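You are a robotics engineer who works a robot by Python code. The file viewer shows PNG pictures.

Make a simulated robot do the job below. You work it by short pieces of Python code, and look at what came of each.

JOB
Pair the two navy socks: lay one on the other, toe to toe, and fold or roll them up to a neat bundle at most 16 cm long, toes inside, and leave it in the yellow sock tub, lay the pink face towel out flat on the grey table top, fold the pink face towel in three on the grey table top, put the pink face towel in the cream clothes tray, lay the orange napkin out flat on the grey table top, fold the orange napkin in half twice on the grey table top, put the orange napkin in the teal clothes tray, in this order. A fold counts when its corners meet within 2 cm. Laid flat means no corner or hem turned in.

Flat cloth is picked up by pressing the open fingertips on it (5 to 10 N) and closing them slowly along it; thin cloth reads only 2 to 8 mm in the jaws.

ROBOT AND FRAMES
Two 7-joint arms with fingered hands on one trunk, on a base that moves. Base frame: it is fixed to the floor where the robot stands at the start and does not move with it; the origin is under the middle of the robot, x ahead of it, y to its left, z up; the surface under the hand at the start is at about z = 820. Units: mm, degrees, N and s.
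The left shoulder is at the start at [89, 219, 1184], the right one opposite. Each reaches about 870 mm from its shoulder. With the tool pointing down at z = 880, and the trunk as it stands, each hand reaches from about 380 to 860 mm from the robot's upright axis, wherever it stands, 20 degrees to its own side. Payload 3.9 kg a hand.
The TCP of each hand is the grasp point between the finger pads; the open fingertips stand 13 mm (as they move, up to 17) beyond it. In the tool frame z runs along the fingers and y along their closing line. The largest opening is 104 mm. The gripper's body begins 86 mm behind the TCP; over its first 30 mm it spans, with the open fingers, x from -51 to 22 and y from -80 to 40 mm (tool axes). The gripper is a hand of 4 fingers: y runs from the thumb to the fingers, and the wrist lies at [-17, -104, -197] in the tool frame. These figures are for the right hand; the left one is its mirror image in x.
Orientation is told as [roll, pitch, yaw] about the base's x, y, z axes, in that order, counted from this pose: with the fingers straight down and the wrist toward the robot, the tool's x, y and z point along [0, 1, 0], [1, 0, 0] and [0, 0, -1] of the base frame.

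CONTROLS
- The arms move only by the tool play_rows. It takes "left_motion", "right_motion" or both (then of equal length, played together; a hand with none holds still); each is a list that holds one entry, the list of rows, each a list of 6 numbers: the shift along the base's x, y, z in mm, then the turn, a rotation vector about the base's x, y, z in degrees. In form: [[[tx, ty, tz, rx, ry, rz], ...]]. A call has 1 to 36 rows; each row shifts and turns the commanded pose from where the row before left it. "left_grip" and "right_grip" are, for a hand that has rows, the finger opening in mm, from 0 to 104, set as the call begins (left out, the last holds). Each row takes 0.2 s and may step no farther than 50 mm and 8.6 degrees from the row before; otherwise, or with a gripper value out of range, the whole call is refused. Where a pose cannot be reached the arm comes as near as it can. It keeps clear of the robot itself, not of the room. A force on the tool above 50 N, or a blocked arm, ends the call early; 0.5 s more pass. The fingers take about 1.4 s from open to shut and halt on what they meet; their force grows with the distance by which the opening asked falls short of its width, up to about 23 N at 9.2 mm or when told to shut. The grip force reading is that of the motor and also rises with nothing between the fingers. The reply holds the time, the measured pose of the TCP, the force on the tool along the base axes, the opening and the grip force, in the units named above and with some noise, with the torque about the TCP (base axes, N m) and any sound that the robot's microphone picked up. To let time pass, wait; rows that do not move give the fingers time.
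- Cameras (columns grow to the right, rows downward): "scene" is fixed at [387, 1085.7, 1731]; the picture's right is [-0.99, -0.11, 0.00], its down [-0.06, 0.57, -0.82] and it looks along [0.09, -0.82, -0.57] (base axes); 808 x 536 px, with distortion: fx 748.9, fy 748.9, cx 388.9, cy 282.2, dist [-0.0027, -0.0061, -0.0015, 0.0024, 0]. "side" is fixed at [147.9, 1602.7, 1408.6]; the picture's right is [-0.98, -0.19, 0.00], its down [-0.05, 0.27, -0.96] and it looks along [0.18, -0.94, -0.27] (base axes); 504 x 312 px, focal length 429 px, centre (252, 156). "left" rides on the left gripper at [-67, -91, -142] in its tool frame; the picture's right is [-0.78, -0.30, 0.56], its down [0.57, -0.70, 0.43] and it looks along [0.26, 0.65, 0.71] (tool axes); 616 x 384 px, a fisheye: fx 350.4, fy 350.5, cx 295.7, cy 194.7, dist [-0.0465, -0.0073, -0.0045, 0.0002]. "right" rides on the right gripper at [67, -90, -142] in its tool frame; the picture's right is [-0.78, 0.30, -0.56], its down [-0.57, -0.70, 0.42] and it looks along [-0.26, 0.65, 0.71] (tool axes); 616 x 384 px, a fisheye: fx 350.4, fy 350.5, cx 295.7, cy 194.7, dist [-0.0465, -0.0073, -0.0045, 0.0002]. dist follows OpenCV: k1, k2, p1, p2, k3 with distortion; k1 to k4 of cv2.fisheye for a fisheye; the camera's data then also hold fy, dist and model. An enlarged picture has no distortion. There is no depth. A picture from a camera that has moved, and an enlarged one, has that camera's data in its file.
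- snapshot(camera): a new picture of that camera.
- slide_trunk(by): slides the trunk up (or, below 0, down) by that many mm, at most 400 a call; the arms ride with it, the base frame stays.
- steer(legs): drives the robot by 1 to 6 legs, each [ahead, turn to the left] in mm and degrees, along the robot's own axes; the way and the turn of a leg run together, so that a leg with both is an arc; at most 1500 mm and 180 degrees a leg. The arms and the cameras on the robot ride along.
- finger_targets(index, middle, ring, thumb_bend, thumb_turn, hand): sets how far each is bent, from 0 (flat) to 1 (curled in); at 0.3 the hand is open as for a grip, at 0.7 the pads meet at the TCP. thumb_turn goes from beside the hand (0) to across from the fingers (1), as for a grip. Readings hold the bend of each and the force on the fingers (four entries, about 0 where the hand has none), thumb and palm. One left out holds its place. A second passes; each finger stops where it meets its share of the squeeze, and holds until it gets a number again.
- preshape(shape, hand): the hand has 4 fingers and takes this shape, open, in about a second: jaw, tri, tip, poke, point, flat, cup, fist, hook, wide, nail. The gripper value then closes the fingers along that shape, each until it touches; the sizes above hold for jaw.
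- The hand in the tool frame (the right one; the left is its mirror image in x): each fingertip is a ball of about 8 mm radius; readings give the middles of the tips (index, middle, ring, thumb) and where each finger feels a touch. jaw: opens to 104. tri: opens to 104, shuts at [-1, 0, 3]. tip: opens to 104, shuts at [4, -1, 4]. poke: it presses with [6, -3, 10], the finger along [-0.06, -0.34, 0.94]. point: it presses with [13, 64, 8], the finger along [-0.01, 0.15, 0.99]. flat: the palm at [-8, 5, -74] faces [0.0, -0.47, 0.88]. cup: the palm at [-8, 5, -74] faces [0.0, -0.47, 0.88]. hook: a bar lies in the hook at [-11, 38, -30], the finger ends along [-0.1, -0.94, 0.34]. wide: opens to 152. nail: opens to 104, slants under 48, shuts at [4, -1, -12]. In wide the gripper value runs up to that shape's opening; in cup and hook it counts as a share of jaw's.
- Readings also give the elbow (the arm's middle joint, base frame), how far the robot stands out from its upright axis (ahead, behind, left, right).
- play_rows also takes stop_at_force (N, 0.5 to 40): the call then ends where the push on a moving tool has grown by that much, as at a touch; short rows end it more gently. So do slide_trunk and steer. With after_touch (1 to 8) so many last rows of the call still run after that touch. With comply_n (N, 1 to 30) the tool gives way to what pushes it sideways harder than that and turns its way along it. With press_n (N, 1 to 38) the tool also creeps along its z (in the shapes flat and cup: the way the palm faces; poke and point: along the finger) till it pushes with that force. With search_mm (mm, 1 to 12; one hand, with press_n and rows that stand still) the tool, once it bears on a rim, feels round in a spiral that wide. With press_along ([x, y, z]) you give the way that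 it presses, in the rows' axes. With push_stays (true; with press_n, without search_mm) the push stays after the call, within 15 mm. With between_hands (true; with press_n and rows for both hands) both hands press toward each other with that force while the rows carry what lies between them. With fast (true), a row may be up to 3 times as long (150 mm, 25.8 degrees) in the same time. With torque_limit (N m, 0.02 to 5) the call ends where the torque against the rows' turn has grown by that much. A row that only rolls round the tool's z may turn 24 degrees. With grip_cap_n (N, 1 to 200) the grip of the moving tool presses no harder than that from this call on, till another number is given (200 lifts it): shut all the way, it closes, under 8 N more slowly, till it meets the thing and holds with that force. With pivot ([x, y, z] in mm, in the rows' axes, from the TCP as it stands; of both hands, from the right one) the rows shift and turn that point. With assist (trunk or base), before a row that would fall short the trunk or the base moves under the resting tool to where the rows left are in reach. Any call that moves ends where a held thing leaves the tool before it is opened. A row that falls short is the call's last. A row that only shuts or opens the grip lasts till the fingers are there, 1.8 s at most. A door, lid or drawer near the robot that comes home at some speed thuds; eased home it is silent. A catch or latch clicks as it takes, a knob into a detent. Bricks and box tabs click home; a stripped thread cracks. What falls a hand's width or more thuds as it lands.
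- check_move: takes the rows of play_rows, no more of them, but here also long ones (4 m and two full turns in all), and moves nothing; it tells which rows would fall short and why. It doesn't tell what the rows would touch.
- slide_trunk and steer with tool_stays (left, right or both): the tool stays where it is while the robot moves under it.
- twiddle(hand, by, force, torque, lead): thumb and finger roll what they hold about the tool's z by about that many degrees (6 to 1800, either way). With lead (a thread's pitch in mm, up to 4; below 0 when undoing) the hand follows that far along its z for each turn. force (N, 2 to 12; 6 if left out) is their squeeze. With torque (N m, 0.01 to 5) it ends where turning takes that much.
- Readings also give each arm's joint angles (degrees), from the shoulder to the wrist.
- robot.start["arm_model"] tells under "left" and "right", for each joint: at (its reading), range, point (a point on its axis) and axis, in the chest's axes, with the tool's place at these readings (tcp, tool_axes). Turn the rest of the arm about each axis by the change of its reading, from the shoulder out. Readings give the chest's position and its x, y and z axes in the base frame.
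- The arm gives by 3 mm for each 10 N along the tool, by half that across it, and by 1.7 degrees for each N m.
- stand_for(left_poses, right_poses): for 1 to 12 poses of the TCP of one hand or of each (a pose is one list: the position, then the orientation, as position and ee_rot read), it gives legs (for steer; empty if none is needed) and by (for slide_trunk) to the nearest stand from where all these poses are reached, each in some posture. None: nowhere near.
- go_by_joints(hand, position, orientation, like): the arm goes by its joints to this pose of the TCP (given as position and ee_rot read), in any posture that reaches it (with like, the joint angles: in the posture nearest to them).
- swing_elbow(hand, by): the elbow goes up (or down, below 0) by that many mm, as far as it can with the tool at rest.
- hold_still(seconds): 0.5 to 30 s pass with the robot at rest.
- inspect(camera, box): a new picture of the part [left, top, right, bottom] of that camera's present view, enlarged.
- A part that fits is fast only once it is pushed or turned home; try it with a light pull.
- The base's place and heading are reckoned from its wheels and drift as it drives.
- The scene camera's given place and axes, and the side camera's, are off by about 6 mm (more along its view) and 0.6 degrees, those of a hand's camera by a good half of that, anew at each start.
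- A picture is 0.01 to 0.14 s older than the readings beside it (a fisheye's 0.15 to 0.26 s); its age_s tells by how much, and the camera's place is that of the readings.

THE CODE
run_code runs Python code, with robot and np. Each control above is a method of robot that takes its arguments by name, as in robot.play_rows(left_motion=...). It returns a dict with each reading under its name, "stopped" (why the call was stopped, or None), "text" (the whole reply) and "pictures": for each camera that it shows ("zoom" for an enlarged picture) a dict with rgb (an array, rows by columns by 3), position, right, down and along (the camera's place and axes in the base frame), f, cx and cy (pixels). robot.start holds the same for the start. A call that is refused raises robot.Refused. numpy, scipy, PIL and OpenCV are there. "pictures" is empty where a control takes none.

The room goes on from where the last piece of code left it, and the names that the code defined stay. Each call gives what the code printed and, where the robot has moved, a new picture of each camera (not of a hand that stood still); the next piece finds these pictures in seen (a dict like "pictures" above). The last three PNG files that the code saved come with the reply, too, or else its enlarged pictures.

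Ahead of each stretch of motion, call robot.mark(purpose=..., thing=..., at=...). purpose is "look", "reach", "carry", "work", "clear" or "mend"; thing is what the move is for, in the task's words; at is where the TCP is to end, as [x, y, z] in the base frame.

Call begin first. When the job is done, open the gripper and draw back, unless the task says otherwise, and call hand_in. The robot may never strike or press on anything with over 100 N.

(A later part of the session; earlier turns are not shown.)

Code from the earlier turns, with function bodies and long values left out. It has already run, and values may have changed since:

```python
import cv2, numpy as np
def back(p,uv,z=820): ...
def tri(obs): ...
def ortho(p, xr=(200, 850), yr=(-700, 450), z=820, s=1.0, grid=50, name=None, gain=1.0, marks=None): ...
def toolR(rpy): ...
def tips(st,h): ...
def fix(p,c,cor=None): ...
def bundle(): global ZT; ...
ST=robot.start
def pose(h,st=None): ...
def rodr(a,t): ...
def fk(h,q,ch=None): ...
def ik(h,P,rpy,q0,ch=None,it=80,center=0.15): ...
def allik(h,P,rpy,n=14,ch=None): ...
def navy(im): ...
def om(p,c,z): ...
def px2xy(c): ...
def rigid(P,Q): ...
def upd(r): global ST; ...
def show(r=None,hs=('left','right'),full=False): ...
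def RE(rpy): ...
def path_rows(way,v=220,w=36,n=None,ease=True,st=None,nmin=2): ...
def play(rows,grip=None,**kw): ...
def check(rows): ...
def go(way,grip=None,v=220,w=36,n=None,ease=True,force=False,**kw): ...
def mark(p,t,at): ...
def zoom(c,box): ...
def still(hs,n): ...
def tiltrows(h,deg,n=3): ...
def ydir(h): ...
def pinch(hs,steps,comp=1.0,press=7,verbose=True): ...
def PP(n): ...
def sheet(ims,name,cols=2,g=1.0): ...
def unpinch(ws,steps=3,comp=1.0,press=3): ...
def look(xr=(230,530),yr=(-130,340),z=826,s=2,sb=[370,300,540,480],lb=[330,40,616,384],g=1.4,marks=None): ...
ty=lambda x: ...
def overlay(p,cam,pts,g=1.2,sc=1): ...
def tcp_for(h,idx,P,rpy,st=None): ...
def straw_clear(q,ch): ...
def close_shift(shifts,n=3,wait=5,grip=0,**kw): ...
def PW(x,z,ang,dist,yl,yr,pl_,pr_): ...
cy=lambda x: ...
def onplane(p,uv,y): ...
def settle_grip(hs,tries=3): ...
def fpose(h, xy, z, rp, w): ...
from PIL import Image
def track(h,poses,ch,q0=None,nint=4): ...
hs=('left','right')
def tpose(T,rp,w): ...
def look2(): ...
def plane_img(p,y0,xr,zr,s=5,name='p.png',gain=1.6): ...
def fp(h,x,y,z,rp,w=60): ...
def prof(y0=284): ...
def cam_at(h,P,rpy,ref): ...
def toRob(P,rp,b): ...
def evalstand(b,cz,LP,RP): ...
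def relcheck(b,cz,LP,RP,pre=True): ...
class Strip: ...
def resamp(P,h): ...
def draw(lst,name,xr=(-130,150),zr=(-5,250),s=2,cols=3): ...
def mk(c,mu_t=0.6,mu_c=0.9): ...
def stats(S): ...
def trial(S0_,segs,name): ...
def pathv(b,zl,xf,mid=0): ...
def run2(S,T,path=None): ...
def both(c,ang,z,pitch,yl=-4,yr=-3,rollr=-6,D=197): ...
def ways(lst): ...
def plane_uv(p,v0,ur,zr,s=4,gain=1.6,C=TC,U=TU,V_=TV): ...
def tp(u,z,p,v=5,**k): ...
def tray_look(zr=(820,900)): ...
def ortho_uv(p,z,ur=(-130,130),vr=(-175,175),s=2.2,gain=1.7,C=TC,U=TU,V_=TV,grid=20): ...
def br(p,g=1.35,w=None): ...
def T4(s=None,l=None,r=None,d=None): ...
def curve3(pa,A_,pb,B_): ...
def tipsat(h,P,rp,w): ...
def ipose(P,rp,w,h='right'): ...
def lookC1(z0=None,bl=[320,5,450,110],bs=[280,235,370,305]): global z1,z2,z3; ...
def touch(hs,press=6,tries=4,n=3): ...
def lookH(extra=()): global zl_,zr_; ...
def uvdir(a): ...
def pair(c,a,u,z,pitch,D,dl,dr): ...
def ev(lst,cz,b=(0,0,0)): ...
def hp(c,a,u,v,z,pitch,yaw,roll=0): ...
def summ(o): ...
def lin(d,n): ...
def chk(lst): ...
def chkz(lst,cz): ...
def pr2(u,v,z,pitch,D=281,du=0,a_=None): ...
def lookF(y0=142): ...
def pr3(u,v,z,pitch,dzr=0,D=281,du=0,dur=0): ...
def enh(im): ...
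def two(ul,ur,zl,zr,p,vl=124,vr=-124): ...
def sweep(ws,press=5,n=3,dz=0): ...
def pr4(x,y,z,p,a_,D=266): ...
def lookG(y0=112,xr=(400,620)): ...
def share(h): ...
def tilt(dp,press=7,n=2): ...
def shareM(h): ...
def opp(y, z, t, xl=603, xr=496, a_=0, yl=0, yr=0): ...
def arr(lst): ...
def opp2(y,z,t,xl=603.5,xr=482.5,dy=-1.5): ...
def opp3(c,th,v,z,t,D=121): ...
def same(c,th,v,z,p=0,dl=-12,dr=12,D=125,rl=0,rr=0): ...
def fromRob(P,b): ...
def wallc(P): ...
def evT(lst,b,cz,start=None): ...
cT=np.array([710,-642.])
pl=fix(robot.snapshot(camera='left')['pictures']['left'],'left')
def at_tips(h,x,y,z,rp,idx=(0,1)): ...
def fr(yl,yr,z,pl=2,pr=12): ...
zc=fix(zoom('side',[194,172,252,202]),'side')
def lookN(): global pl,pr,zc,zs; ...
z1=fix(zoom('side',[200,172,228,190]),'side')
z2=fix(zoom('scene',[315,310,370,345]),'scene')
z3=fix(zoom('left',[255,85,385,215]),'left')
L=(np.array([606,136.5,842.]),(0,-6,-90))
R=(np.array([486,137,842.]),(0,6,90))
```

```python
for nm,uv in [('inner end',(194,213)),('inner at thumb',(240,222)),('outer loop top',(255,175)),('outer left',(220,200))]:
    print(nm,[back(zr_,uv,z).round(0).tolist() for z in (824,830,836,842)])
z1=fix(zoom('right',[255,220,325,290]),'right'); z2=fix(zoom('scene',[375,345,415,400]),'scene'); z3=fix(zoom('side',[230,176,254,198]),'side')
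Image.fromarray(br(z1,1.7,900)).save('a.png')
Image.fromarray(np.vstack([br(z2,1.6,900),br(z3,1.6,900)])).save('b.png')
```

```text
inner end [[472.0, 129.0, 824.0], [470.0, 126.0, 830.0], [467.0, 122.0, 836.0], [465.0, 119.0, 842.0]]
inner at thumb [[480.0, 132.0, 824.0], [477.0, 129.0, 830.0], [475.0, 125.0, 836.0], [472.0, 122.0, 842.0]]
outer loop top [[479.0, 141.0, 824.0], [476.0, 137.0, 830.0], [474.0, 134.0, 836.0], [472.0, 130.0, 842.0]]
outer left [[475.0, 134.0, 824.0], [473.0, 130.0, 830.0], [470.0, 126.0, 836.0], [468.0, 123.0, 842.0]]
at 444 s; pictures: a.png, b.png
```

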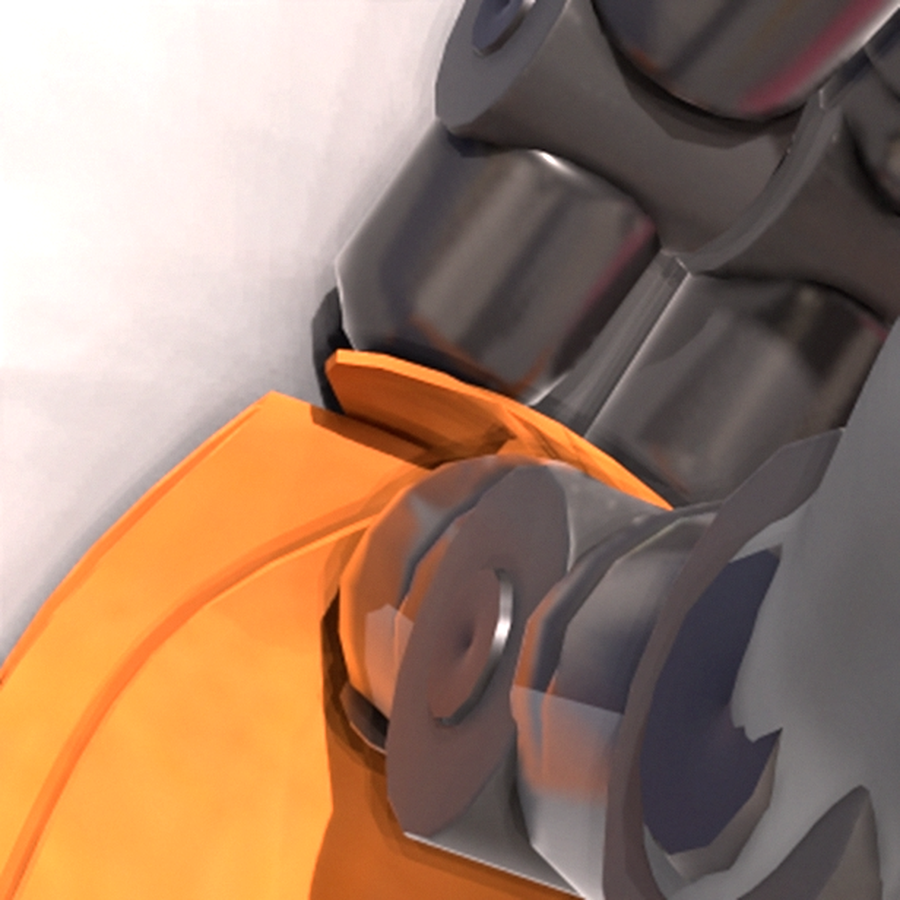

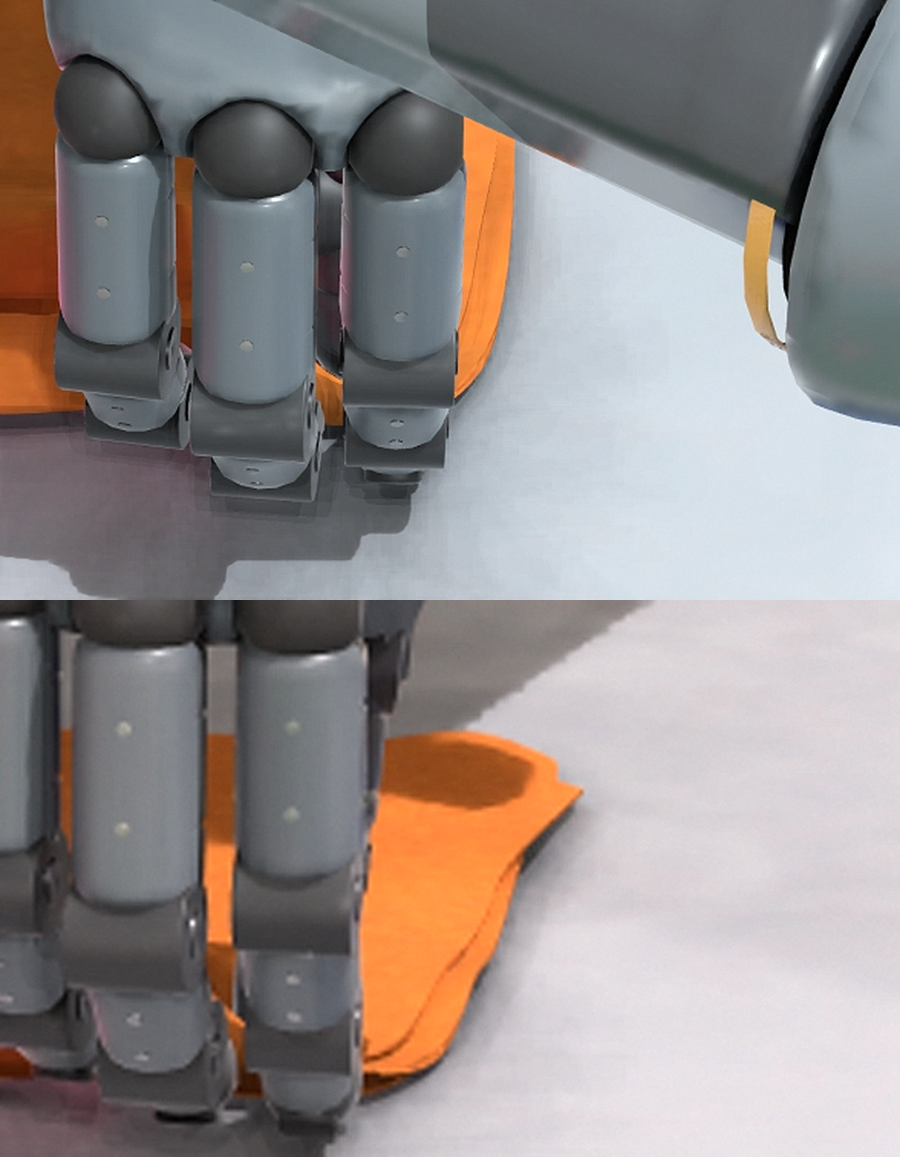

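```python
pinch(hs,[0],comp={'left':0.5,'right':-1.0},press=6); settle_grip(hs); show()
for h in hs: print(h,tips(ST,h).round(1).tolist())
mark('carry','orange napkin',(545,112,872))
Lp,Rp=np.array(ST['left_position']),np.array(ST['right_position'])
r=go(ways([((Lp+[0,-3,16],(0,-3,-90)),(Rp+[0,-2,16],(0,3,90))),((Lp+[0,-12,38],(0,-2,-90)),(Rp+[0,-9,38],(0,2,90)))]),n=5); show()
z1=fix(zoom('right',[215,200,345,330]),'right'); z2=fix(zoom('scene',[355,330,425,390]),'scene'); z3=fix(zoom('side',[198,165,258,200]),'side')
Image.fromarray(br(z1,1.7,900)).save('a.png')
Image.fromarray(np.vstack([br(z2,1.6,900),br(z3,1.6,900)])).save('b.png')
```

```text
t 445.1 stopped: None
  left [603.7, 123.7, 834.0] [0.1, -4.1, -89.9] F [-0.2, 1.1, 6.1] w 2.5 gf 23.0 ff [0.0, 0.0, 0.1, 0.1, 0.1, 0.1]
  right [486.3, 118.5, 832.9] [-0.1, 3.1, 90.1] F [1.7, 2.1, 4.7] w 8.0 gf 23.3 ff [0.5, 0.0, 0.1, 0.0, 0.1, 0.0]
t 445.1 stopped: None
  left [603.7, 123.7, 834.0] [0.1, -4.1, -89.9] F [-0.2, 1.1, 6.1] w 2.5 gf 23.0 ff [0.0, 0.0, 0.1, 0.1, 0.1, 0.1]
  right [486.3, 118.5, 832.9] [-0.1, 3.1, 90.1] F [1.7, 2.1, 4.7] w 8.0 gf 23.3 ff [0.5, 0.0, 0.1, 0.0, 0.1, 0.0]
left [[596.5, 114.9, 830.9], [614.2, 115.9, 832.1], [633.1, 120.8, 834.0], [603.4, 130.9, 831.7]]
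right [[477.7, 129.1, 828.8], [497.1, 129.3, 829.5], [516.6, 126.6, 831.2], [485.6, 114.8, 833.6]]
t 446.6 stopped: None
  left [604.5, 110.6, 867.5] [-0.2, -1.7, -89.9] F [0.8, 0.0, -0.5] w 2.3 gf 22.7 ff [0.1, 0.0, 0.1, 0.0, 0.0, 0.1]
  right [484.2, 106.6, 866.7] [0.2, 2.4, 90.1] F [-0.1, 1.1, -0.1] w 6.6 gf 23.3 ff [0.1, 0.0, 0.0, 0.0, 0.0, 0.1]
at 447 s; pictures: scene, right, left, side, a.png, b.png
```

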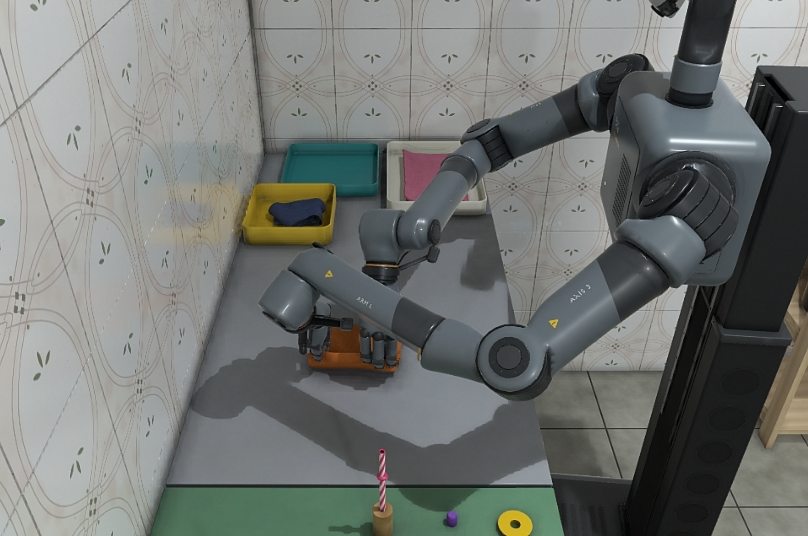

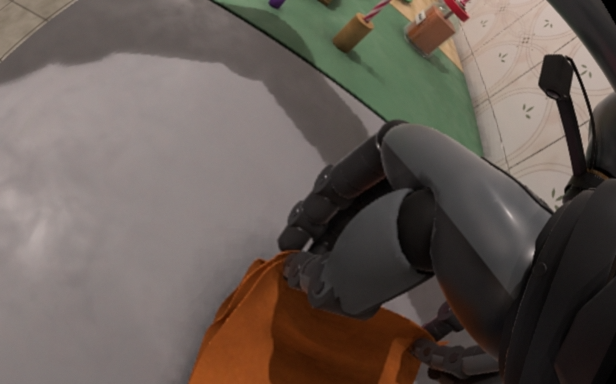

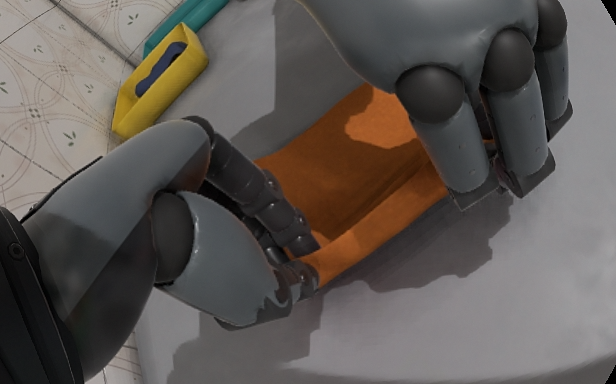

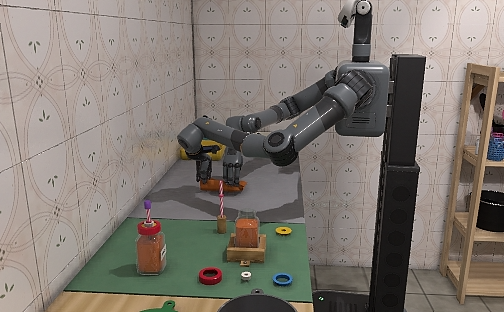

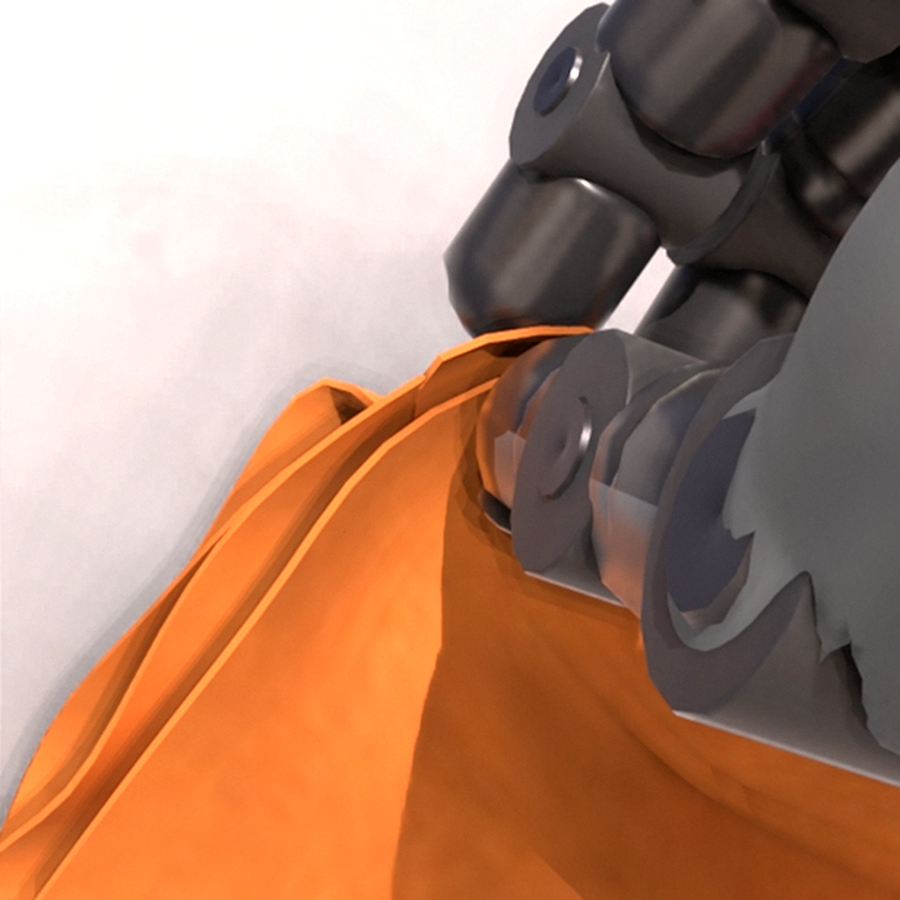

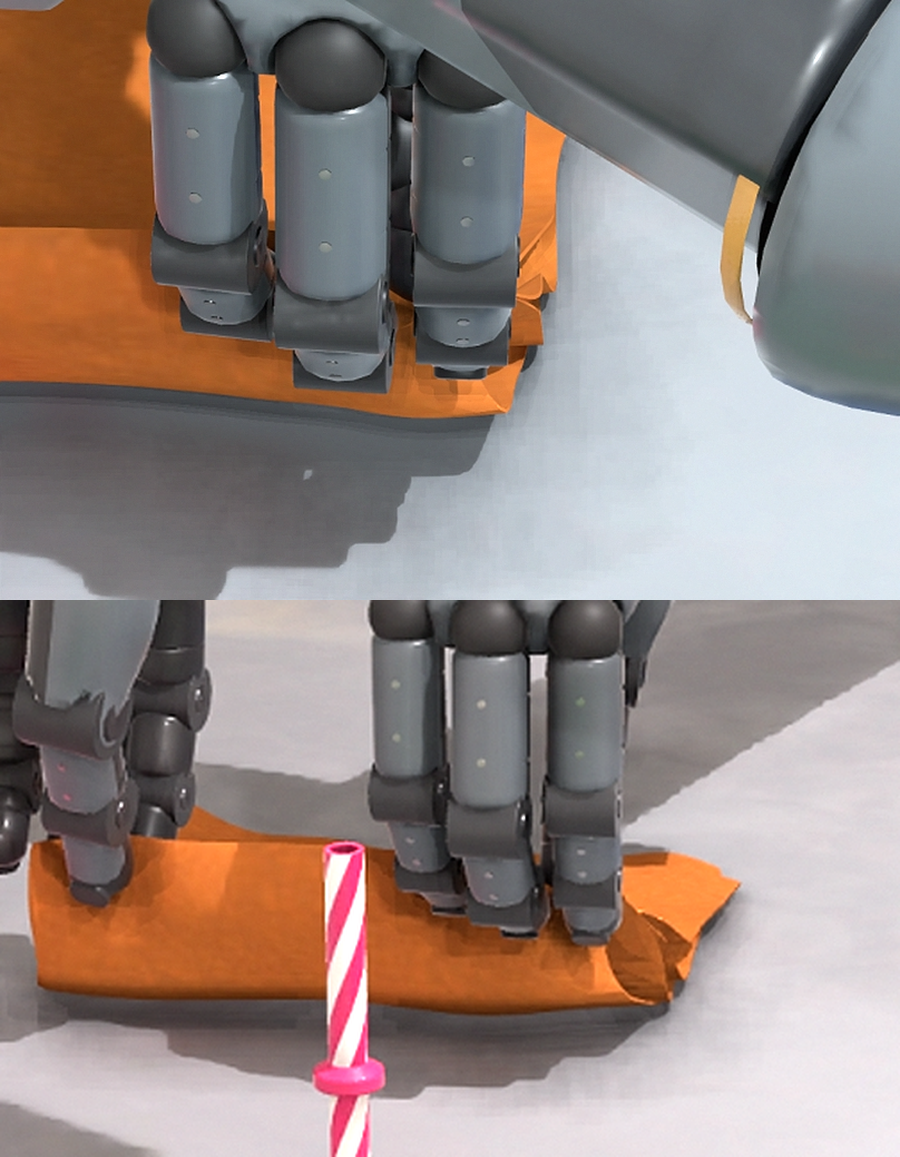

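```python
mark('carry','orange napkin',(544,-25,1025))
def oppc(y,z,t): return (np.array([604.5,y+2,z]),(0,-t,-90)),(np.array([484.5,y-2,z]),(0,t,90))
r=go(ways([oppc(65,925,2),oppc(5,985,2),oppc(-25,1025,2)]),v=130); show()
z1=fix(zoom('right',[150,180,354,384]),'right'); zs=fix(zoom('scene',[310,235,430,335]),'scene'); zd=fix(zoom('side',[198,130,262,185]),'side')
Image.fromarray(br(z1,1.6,900)).save('a.png')
Image.fromarray(np.vstack([br(zs,1.6,1000),br(zd,1.6,1000)])).save('b.png')
```

```text
t 449.4 stopped: None
  left [606.0, -22.9, 1025.2] [-0.1, -2.3, -90.2] F [0.7, -0.6, 0.0] w 2.3 gf 22.8 ff [0.0, 0.0, 0.0, 0.0, 0.0, 0.1]
  right [484.9, -25.5, 1026.5] [0.0, 1.7, 89.7] F [-0.4, 0.5, 0.2] w 6.0 gf 22.6 ff [0.1, 0.0, 0.1, 0.0, 0.1, 0.0]
at 450 s; pictures: scene, right, left, side, a.png, b.png
```

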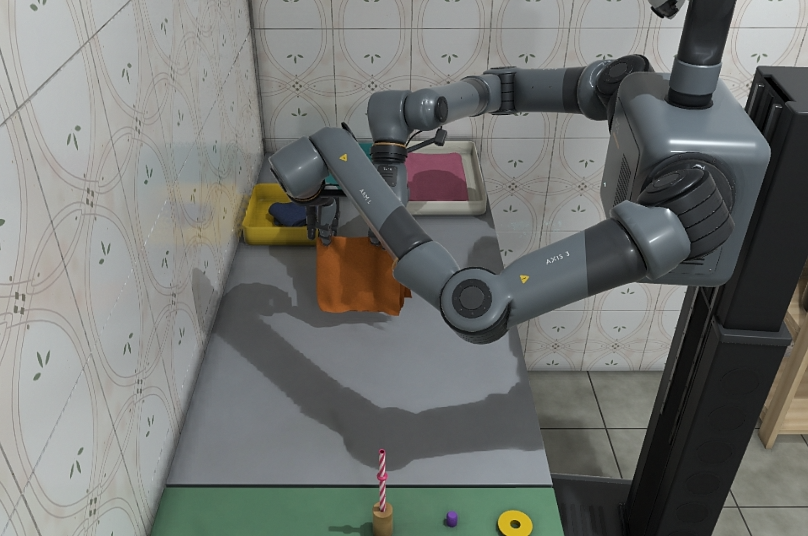

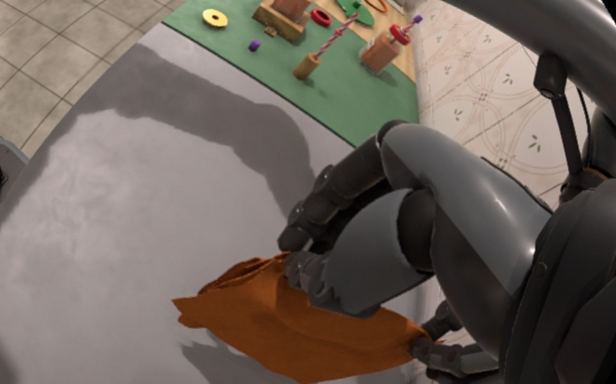

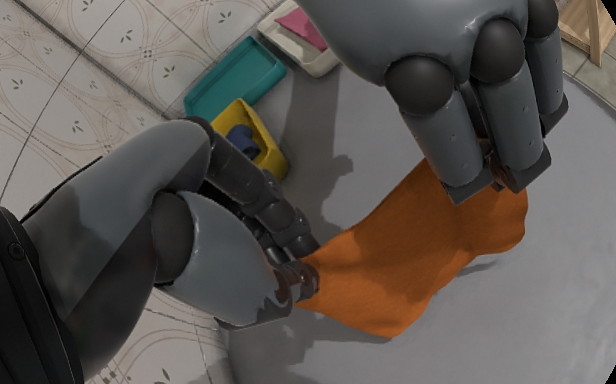

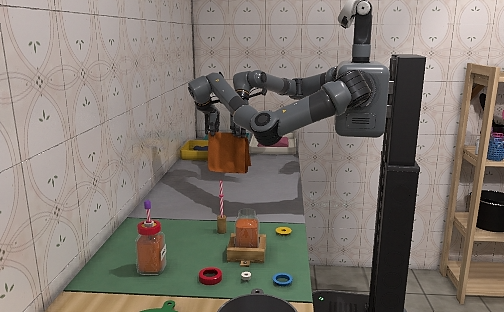

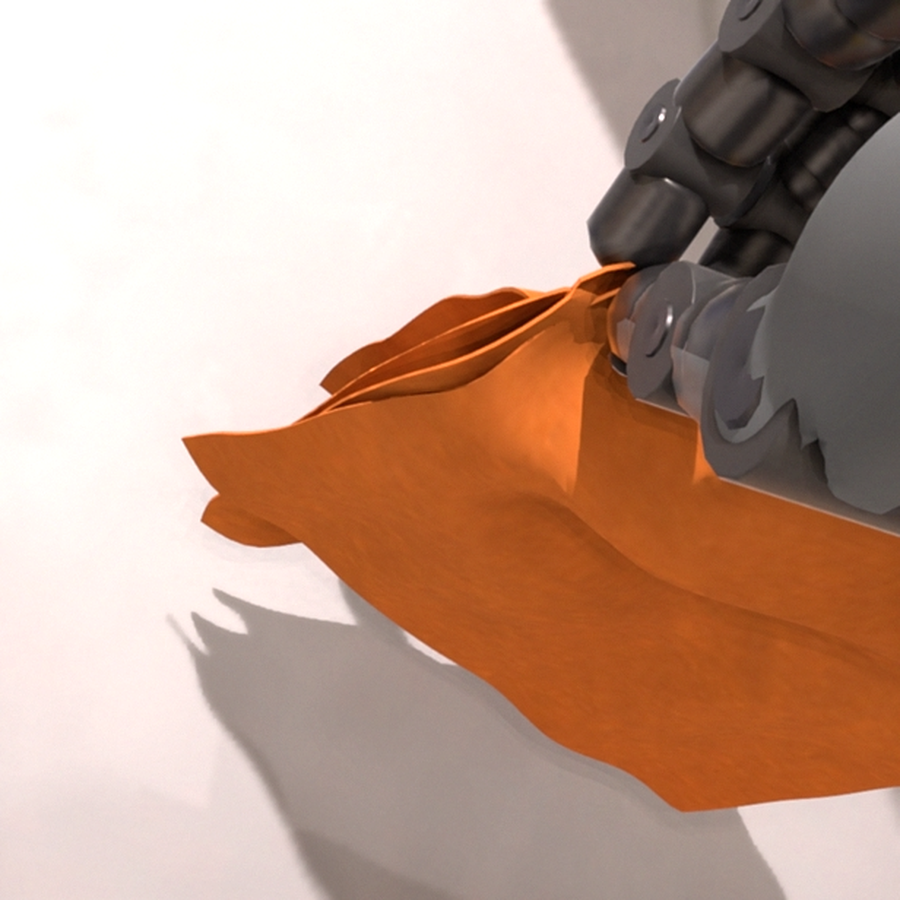

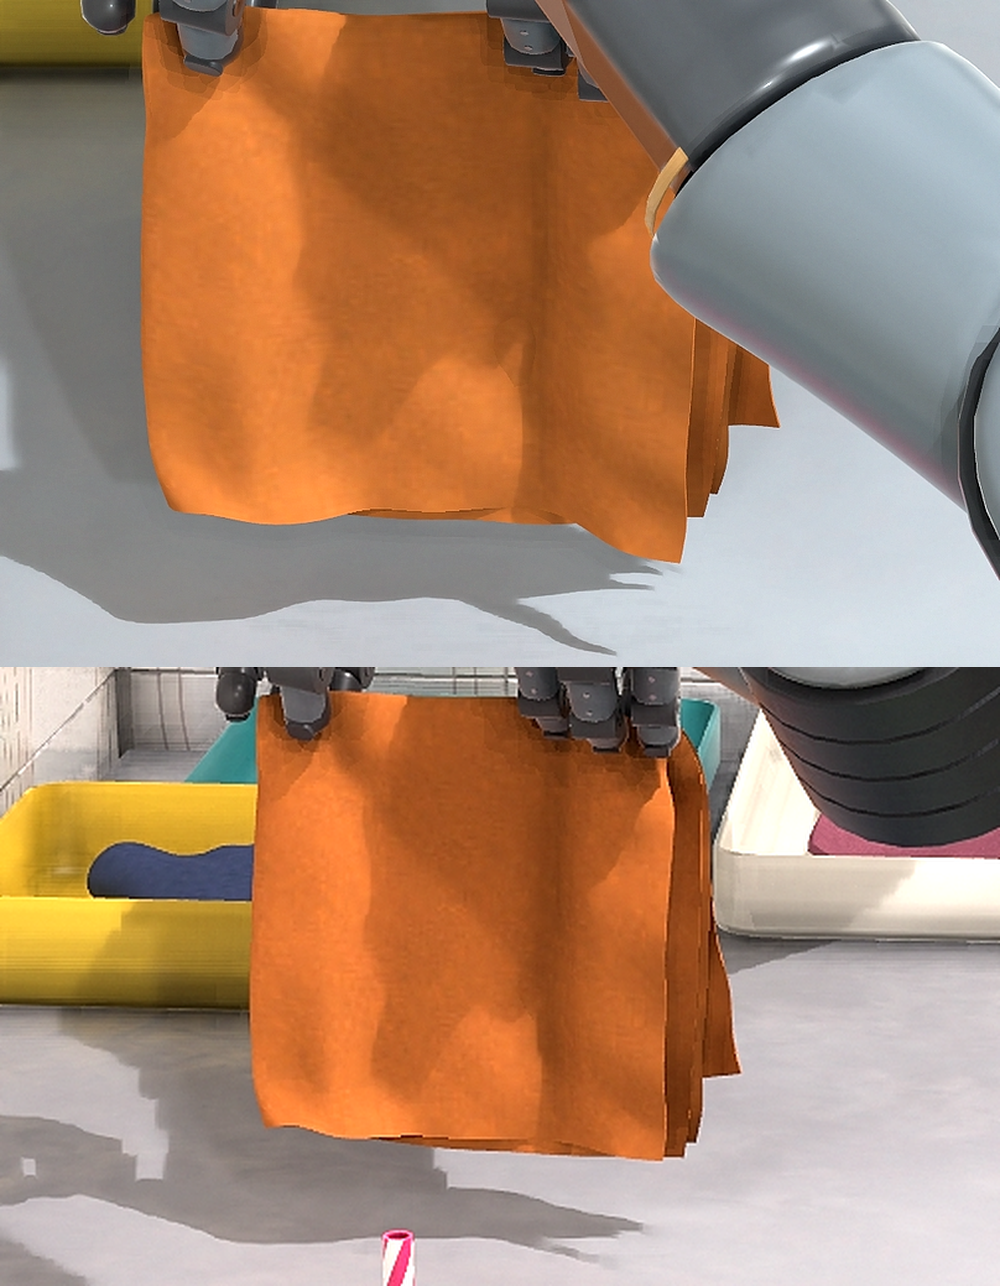

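```python
ks=zs['rgb'].shape[1]/1000;kd=zd['rgb'].shape[1]/1000;off=int(1000*zs['rgb'].shape[0]/zs['rgb'].shape[1])
Pp=np.array(ST['right_position'])
for a,b in zip([(681,562),(704,516),(718,492),(779,427),(172,511)],[(662,1160),(684,1157),(695,1142),(740,1072),(265,1126)]):
    X,e=tri([(zs,(a[0]*ks,a[1]*ks)),(zd,(b[0]*kd,(b[1]-off)*kd))]);print(X.round(1),np.round(e,1),'len',np.hypot(X[1]-Pp[1],X[2]-Pp[2]).round(1))
zt=fix(zoom('scene',[235,125,400,235]),'scene'); zl=fix(zoom('left',[165,15,305,155]),'left')
Image.fromarray(br(zt,1.4,1200)).save('a.png'); Image.fromarray(br(zl,1.8,800)).save('b.png')
print(ST['stands out'],ST['robot x, y, heading'],ST['chest position'])
```

```text
[477.   -2.7 867.2] [1.5 1.5] len 160.9
[474.4 -35.2 858.3] [0.4 0.4] len 168.5
[471.3 -41.5 862.3] [0.1 0.1] len 165.0
[453.7 -35.  892. ] [0.4 0.4] len 134.8
[623.1  -4.5 870.7] [0.1 0.1] len 157.2
[673.0, 235.0, 359.0, 476.0] [3.1, 0.6, 0.0] [-1.9, -2.6, 1232.3]
at 452 s; pictures: a.png, b.png
```

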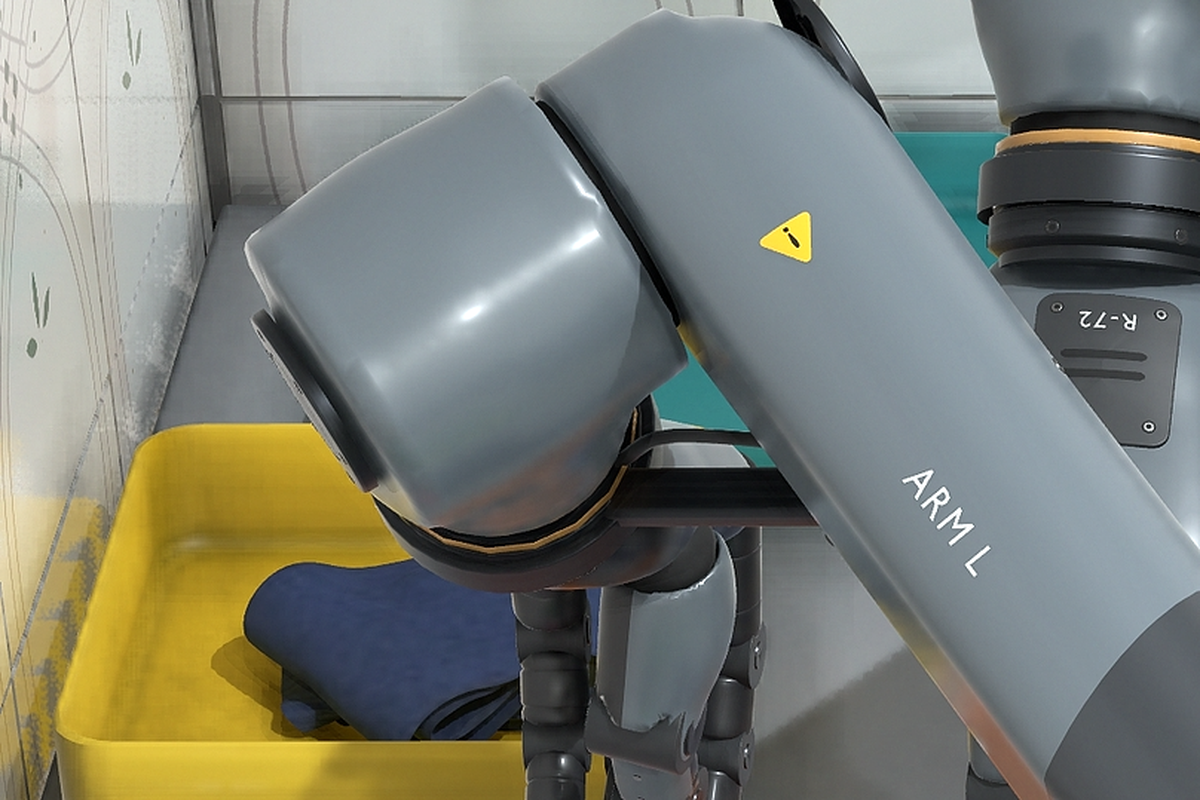

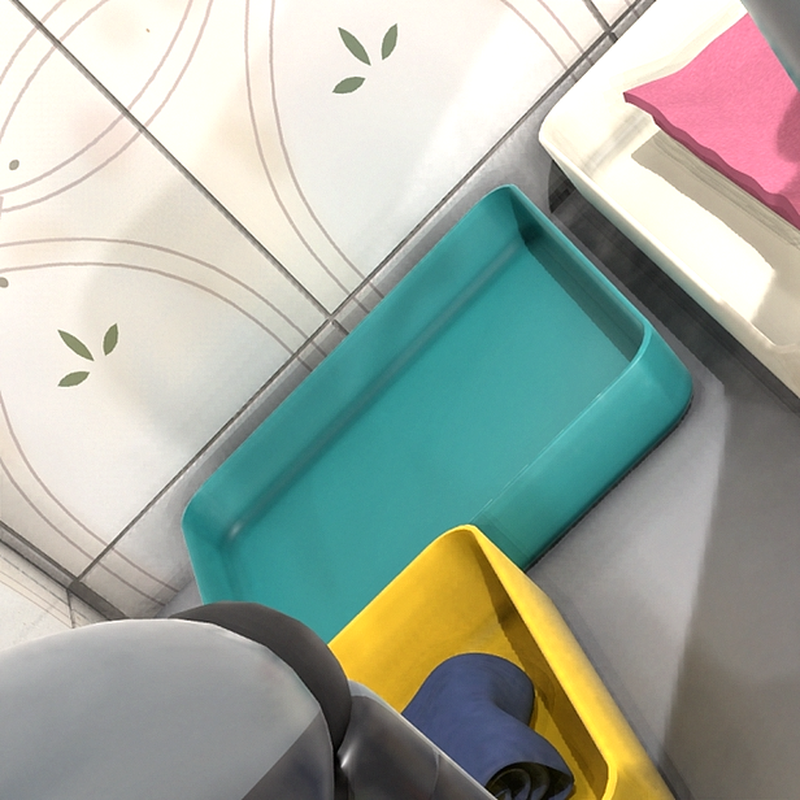

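```python
def opp3(c,th,v,z,t,D=120,dv=-2):
    U,V=uvdir(th);p=np.array(c,float)+V*v
    return (np.r_[p+U*D/2-V*dv,z],(0,-t,th-90)),(np.r_[p-U*D/2+V*dv,z],(0,t,th+90))
def layT(c=cT,th=6): return [opp3(c,th,-70,1065,25),opp3(c,th,-88,1015,33),opp3(c,th,-106,997,35),opp3(c,th,-30,935,28),opp3(c,th,78,846,15),opp3(c,th,60,930,0)]
def evT2(lst,b,cz,pre):
    out=[];ch=np.array([0,0,cz],float);W=ways(lst)
    for h,p0 in zip(hs,pre):
        o=track(h,[p0]+[toRob(P,rp,b) for P,rp in W[h]],ch,nint=3)[1:]
        Pw=[fromRob(np.array(fk(h,x[2],ch)[2]),b) for x in o]
        out.append((float(max(x[0] for x in o)),[int(x[1]) for x in o],'elb',int(min(wallc(p[3:5])[0] for p in Pw)),'wr',int(min(wallc(p[5:])[0] for p in Pw)),'back',int(min(wallc(p)[1] for p in Pw))))
    return out
pre=oppc(-25,1070,10)
for b in [(200,-200,-30),(230,-200,-30),(230,-230,-30),(200,-230,-30),(230,-200,-35),(200,-200,-35),(230,-170,-35),(200,-170,-40),(230,-170,-40),(230,-230,-25)]:
    for cz in (1232,):
        print(b,cz,evT2(layT(),b,cz,pre))
```

```text
(200, -200, -30) 1232 [(0.0, [36, 32, 24, 40, 51, 48], 'elb', 465, 'wr', 205, 'back', 113), (0.0, [21, 30, 31, 35, 40, 27], 'elb', 139, 'wr', 80, 'back', 236)]
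(230, -200, -30) 1232 [(0.0, [38, 35, 31, 43, 54, 50], 'elb', 481, 'wr', 202, 'back', 115), (0.0, [22, 31, 32, 37, 42, 29], 'elb', 127, 'wr', 79, 'back', 235)]
(230, -230, -30) 1232 [(0.0, [43, 40, 38, 47, 55, 55], 'elb', 486, 'wr', 204, 'back', 111), (0.0, [24, 32, 33, 38, 44, 31], 'elb', 103, 'wr', 73, 'back', 235)]
(200, -230, -30) 1232 [(0.0, [42, 39, 35, 46, 56, 53], 'elb', 476, 'wr', 203, 'back', 115), (0.0, [23, 30, 32, 36, 42, 29], 'elb', 116, 'wr', 79, 'back', 235)]
(230, -200, -35) 1232 [(0.0, [45, 42, 39, 48, 56, 57], 'elb', 486, 'wr', 203, 'back', 115), (0.0, [22, 30, 31, 35, 41, 27], 'elb', 135, 'wr', 77, 'back', 236)]
(200, -200, -35) 1232 [(0.0, [44, 41, 37, 47, 57, 55], 'elb', 478, 'wr', 204, 'back', 115), (0.0, [20, 28, 30, 34, 39, 25], 'elb', 149, 'wr', 72, 'back', 233)]
(230, -170, -35) 1232 [(0.0, [40, 37, 33, 44, 55, 52], 'elb', 479, 'wr', 199, 'back', 114), (0.0, [20, 29, 30, 34, 39, 24], 'elb', 158, 'wr', 75, 'back', 232)]
(200, -170, -40) 1232 [(0.0, [46, 43, 38, 49, 59, 57], 'elb', 478, 'wr', 203, 'back', 115), (0.0, [16, 25, 27, 30, 35, 19], 'elb', 198, 'wr', 77, 'back', 235)]
(230, -170, -40) 1232 [(0.0, [47, 44, 41, 50, 56, 58], 'elb', 486, 'wr', 202, 'back', 116), (0.0, [19, 28, 29, 33, 37, 22], 'elb', 174, 'wr', 78, 'back', 235)]
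(230, -230, -25) 1232 [(0.0, [36, 34, 30, 42, 52, 49], 'elb', 479, 'wr', 201, 'back', 114), (0.0, [24, 32, 34, 39, 46, 33], 'elb', 99, 'wr', 79, 'back', 233)]
at 452 s; pictures: none, as the robot has not moved
```

```python
b=(220,-200,-35)
W=ways(layT())
print(relcheck(b,ST['chest position'][2],W['left'],W['right'],pre=False))
print(evT2(layT(),b,1232,pre))
```

```text
(20, (True, 'every row is in reach\nleft fingertips at the last pose, as now bent (base frame): [[659.0, -6.0, 928.0], [672.0, 6.0, 928.0], [683.0, 22.0, 931.0], [654.0, 10.0, 930.0]]\nright fingertips at the last pose, as now bent (base frame): [[558.0, -74.0, 926.0], [573.0, -62.0, 926.0], [590.0, -53.0, 929.0], [574.0, -78.0, 930.0]]'))
[(0.0, [45, 42, 39, 48, 57, 57], 'elb', 482, 'wr', 201, 'back', 113), (0.0, [21, 30, 31, 35, 40, 26], 'elb', 141, 'wr', 79, 'back', 235)]
at 452 s; pictures: scene, side
```

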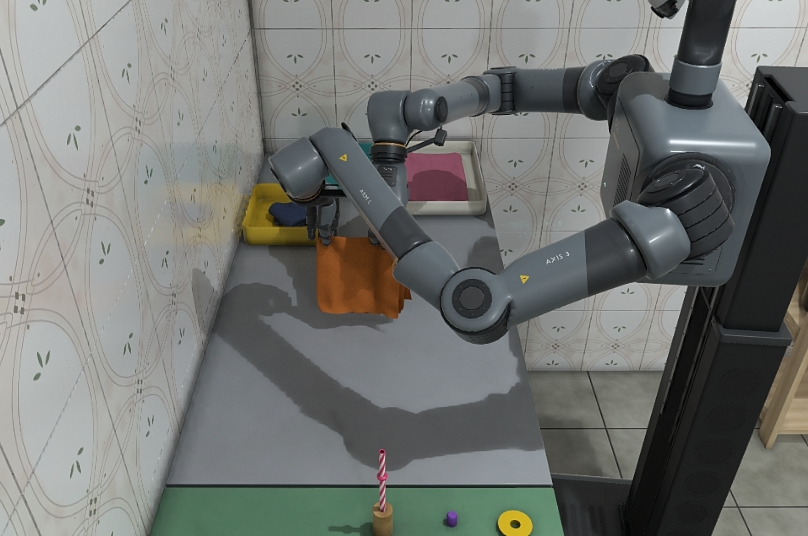

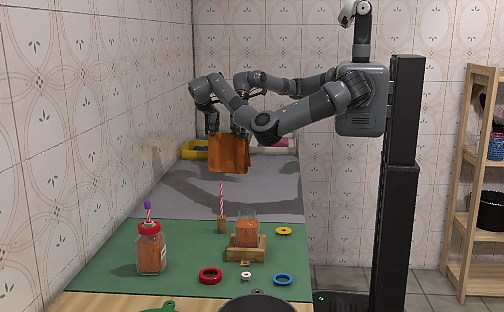

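```python
mark('carry','orange napkin to the teal clothes tray',(650,-530,1068))
r=go(ways([oppc(-25,1068,12)]),v=120); show()
x0,y0,h0=ST['robot x, y, heading'];dx,dy=220-x0,-200-y0
ch_=np.degrees(np.arctan2(dy,dx));arc=2*(-35-ch_);t1=ch_-arc/2-h0;Lc=np.hypot(dx,dy)*np.radians(arc/2)/np.sin(np.radians(arc/2))
print(t1,arc,Lc)
r=upd(robot.steer(legs=[[0,float(t1)],[float(Lc),float(arc)]])); print(r['stopped'],r['robot x, y, heading'])
upd(robot.hold_still(seconds=0.6)); show(full=True); print(ST['robot x, y, heading'],ST['chest position'])
```

```text
t 453.1 stopped: None
  left [603.7, -23.6, 1069.2] [0.1, -11.8, -90.0] F [-0.9, 0.7, 0.3] w 2.3 gf 23.2 ff [0.0, 0.0, 0.0, 0.0, 0.0, 0.1]
  right [485.0, -27.2, 1066.7] [0.0, 12.0, 90.0] F [0.1, -0.3, -0.8] w 6.0 gf 22.9 ff [0.0, 0.0, 0.0, 0.0, 0.0, 0.0]
-50.62839701479496 15.528397014794962 296.348141126948
None [213.1, -203.0, -35.2]
t 458.7 stopped: None
  left [697.3, -564.1, 1069.8] [0.1, -11.7, -125.0] F [-0.8, 0.1, 0.1] w 2.4 gf 22.9 ff [0.0, 0.0, 0.1, 0.0, 0.1, 0.0]
     q [55.6, 25.9, -26.8, 85.7, 85.3, -82.7, -38.8] elbow [658.8, -157.0, 1118.6] tips [[-7.7, 6.9, 2.6], [10.5, 7.7, 2.5], [29.4, 2.9, 0.3], [0.1, -7.0, 0.9]]
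  right [596.9, -499.7, 1067.9] [0.0, 11.9, 55.2] F [0.1, 0.0, 0.6] w 5.9 gf 23.0 ff [0.0, 0.0, 0.1, 0.0, 0.0, 0.0]
     q [64.2, 50.6, -48.6, 116.1, 92.4, -81.6, -15.3] elbow [262.9, -698.1, 1196.4] tips [[8.2, 9.5, 3.3], [-10.9, 10.2, 2.4], [-29.8, 5.9, 0.1], [-0.6, -1.2, -1.3]]
[213.1, -202.9, -35.2] [213.4, -200.5, 1231.7]
at 459 s; pictures: scene, right, left, side
```

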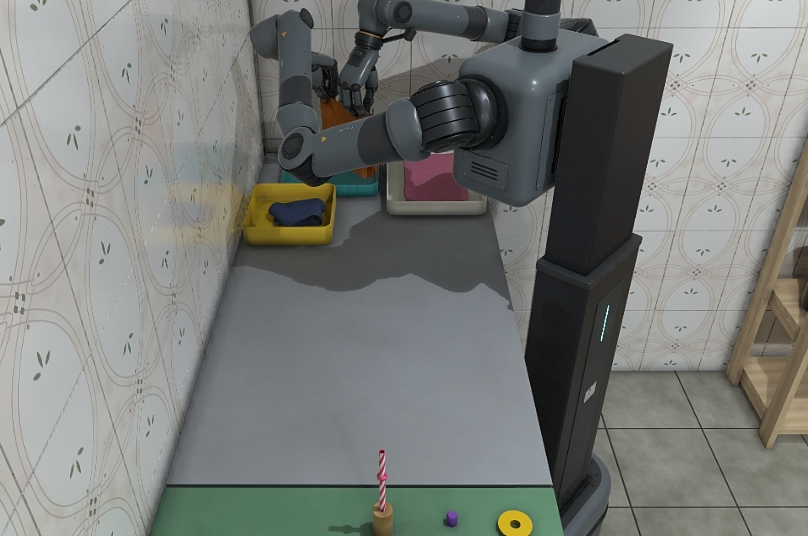

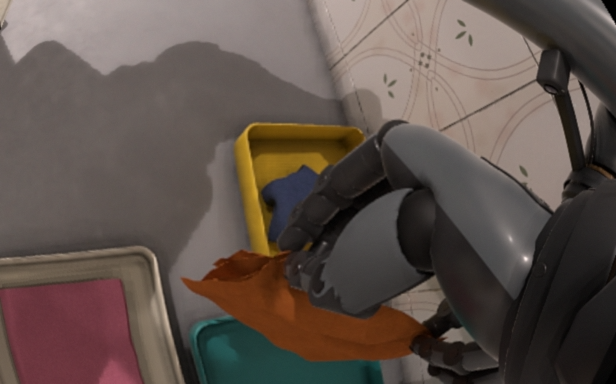

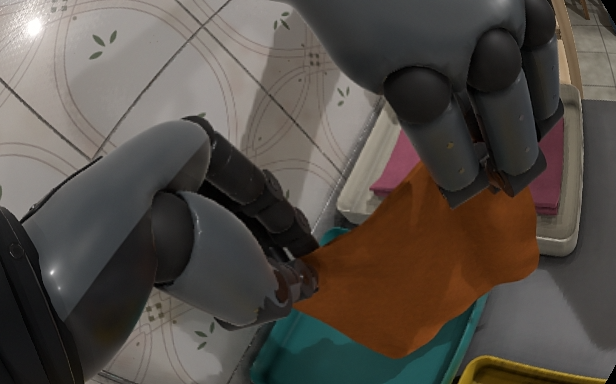

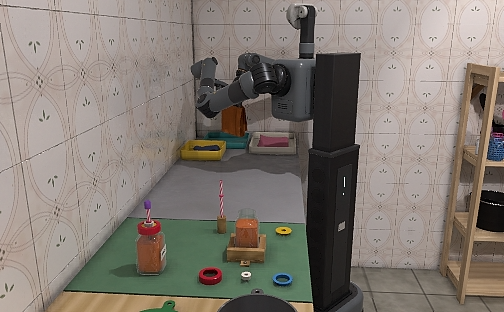

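```python
pl=fix(robot.snapshot(camera='left')['pictures']['left'],'left');pr=fix(robot.snapshot(camera='right')['pictures']['right'],'right')
ims=[]
for p in (pl,pr):
    ortho(p,(540,900),(-840,-460),860,2.0,20,'c.png',1.7);ims.append(np.array(Image.open('c.png')))
Image.fromarray(np.hstack(ims)).save('c.png')
zl=fix(zoom('left',[240,190,510,384]),'left');zr=fix(zoom('right',[160,230,400,384]),'right')
Image.fromarray(br(zl,2.2,1000)).save('a.png');Image.fromarray(br(zr,2.0,1000)).save('b.png');print(zl['rgb'].shape,zr['rgb'].shape)
```

```text
(616, 616, 3) (616, 616, 3)
at 460 s; pictures: c.png, a.png, b.png
```

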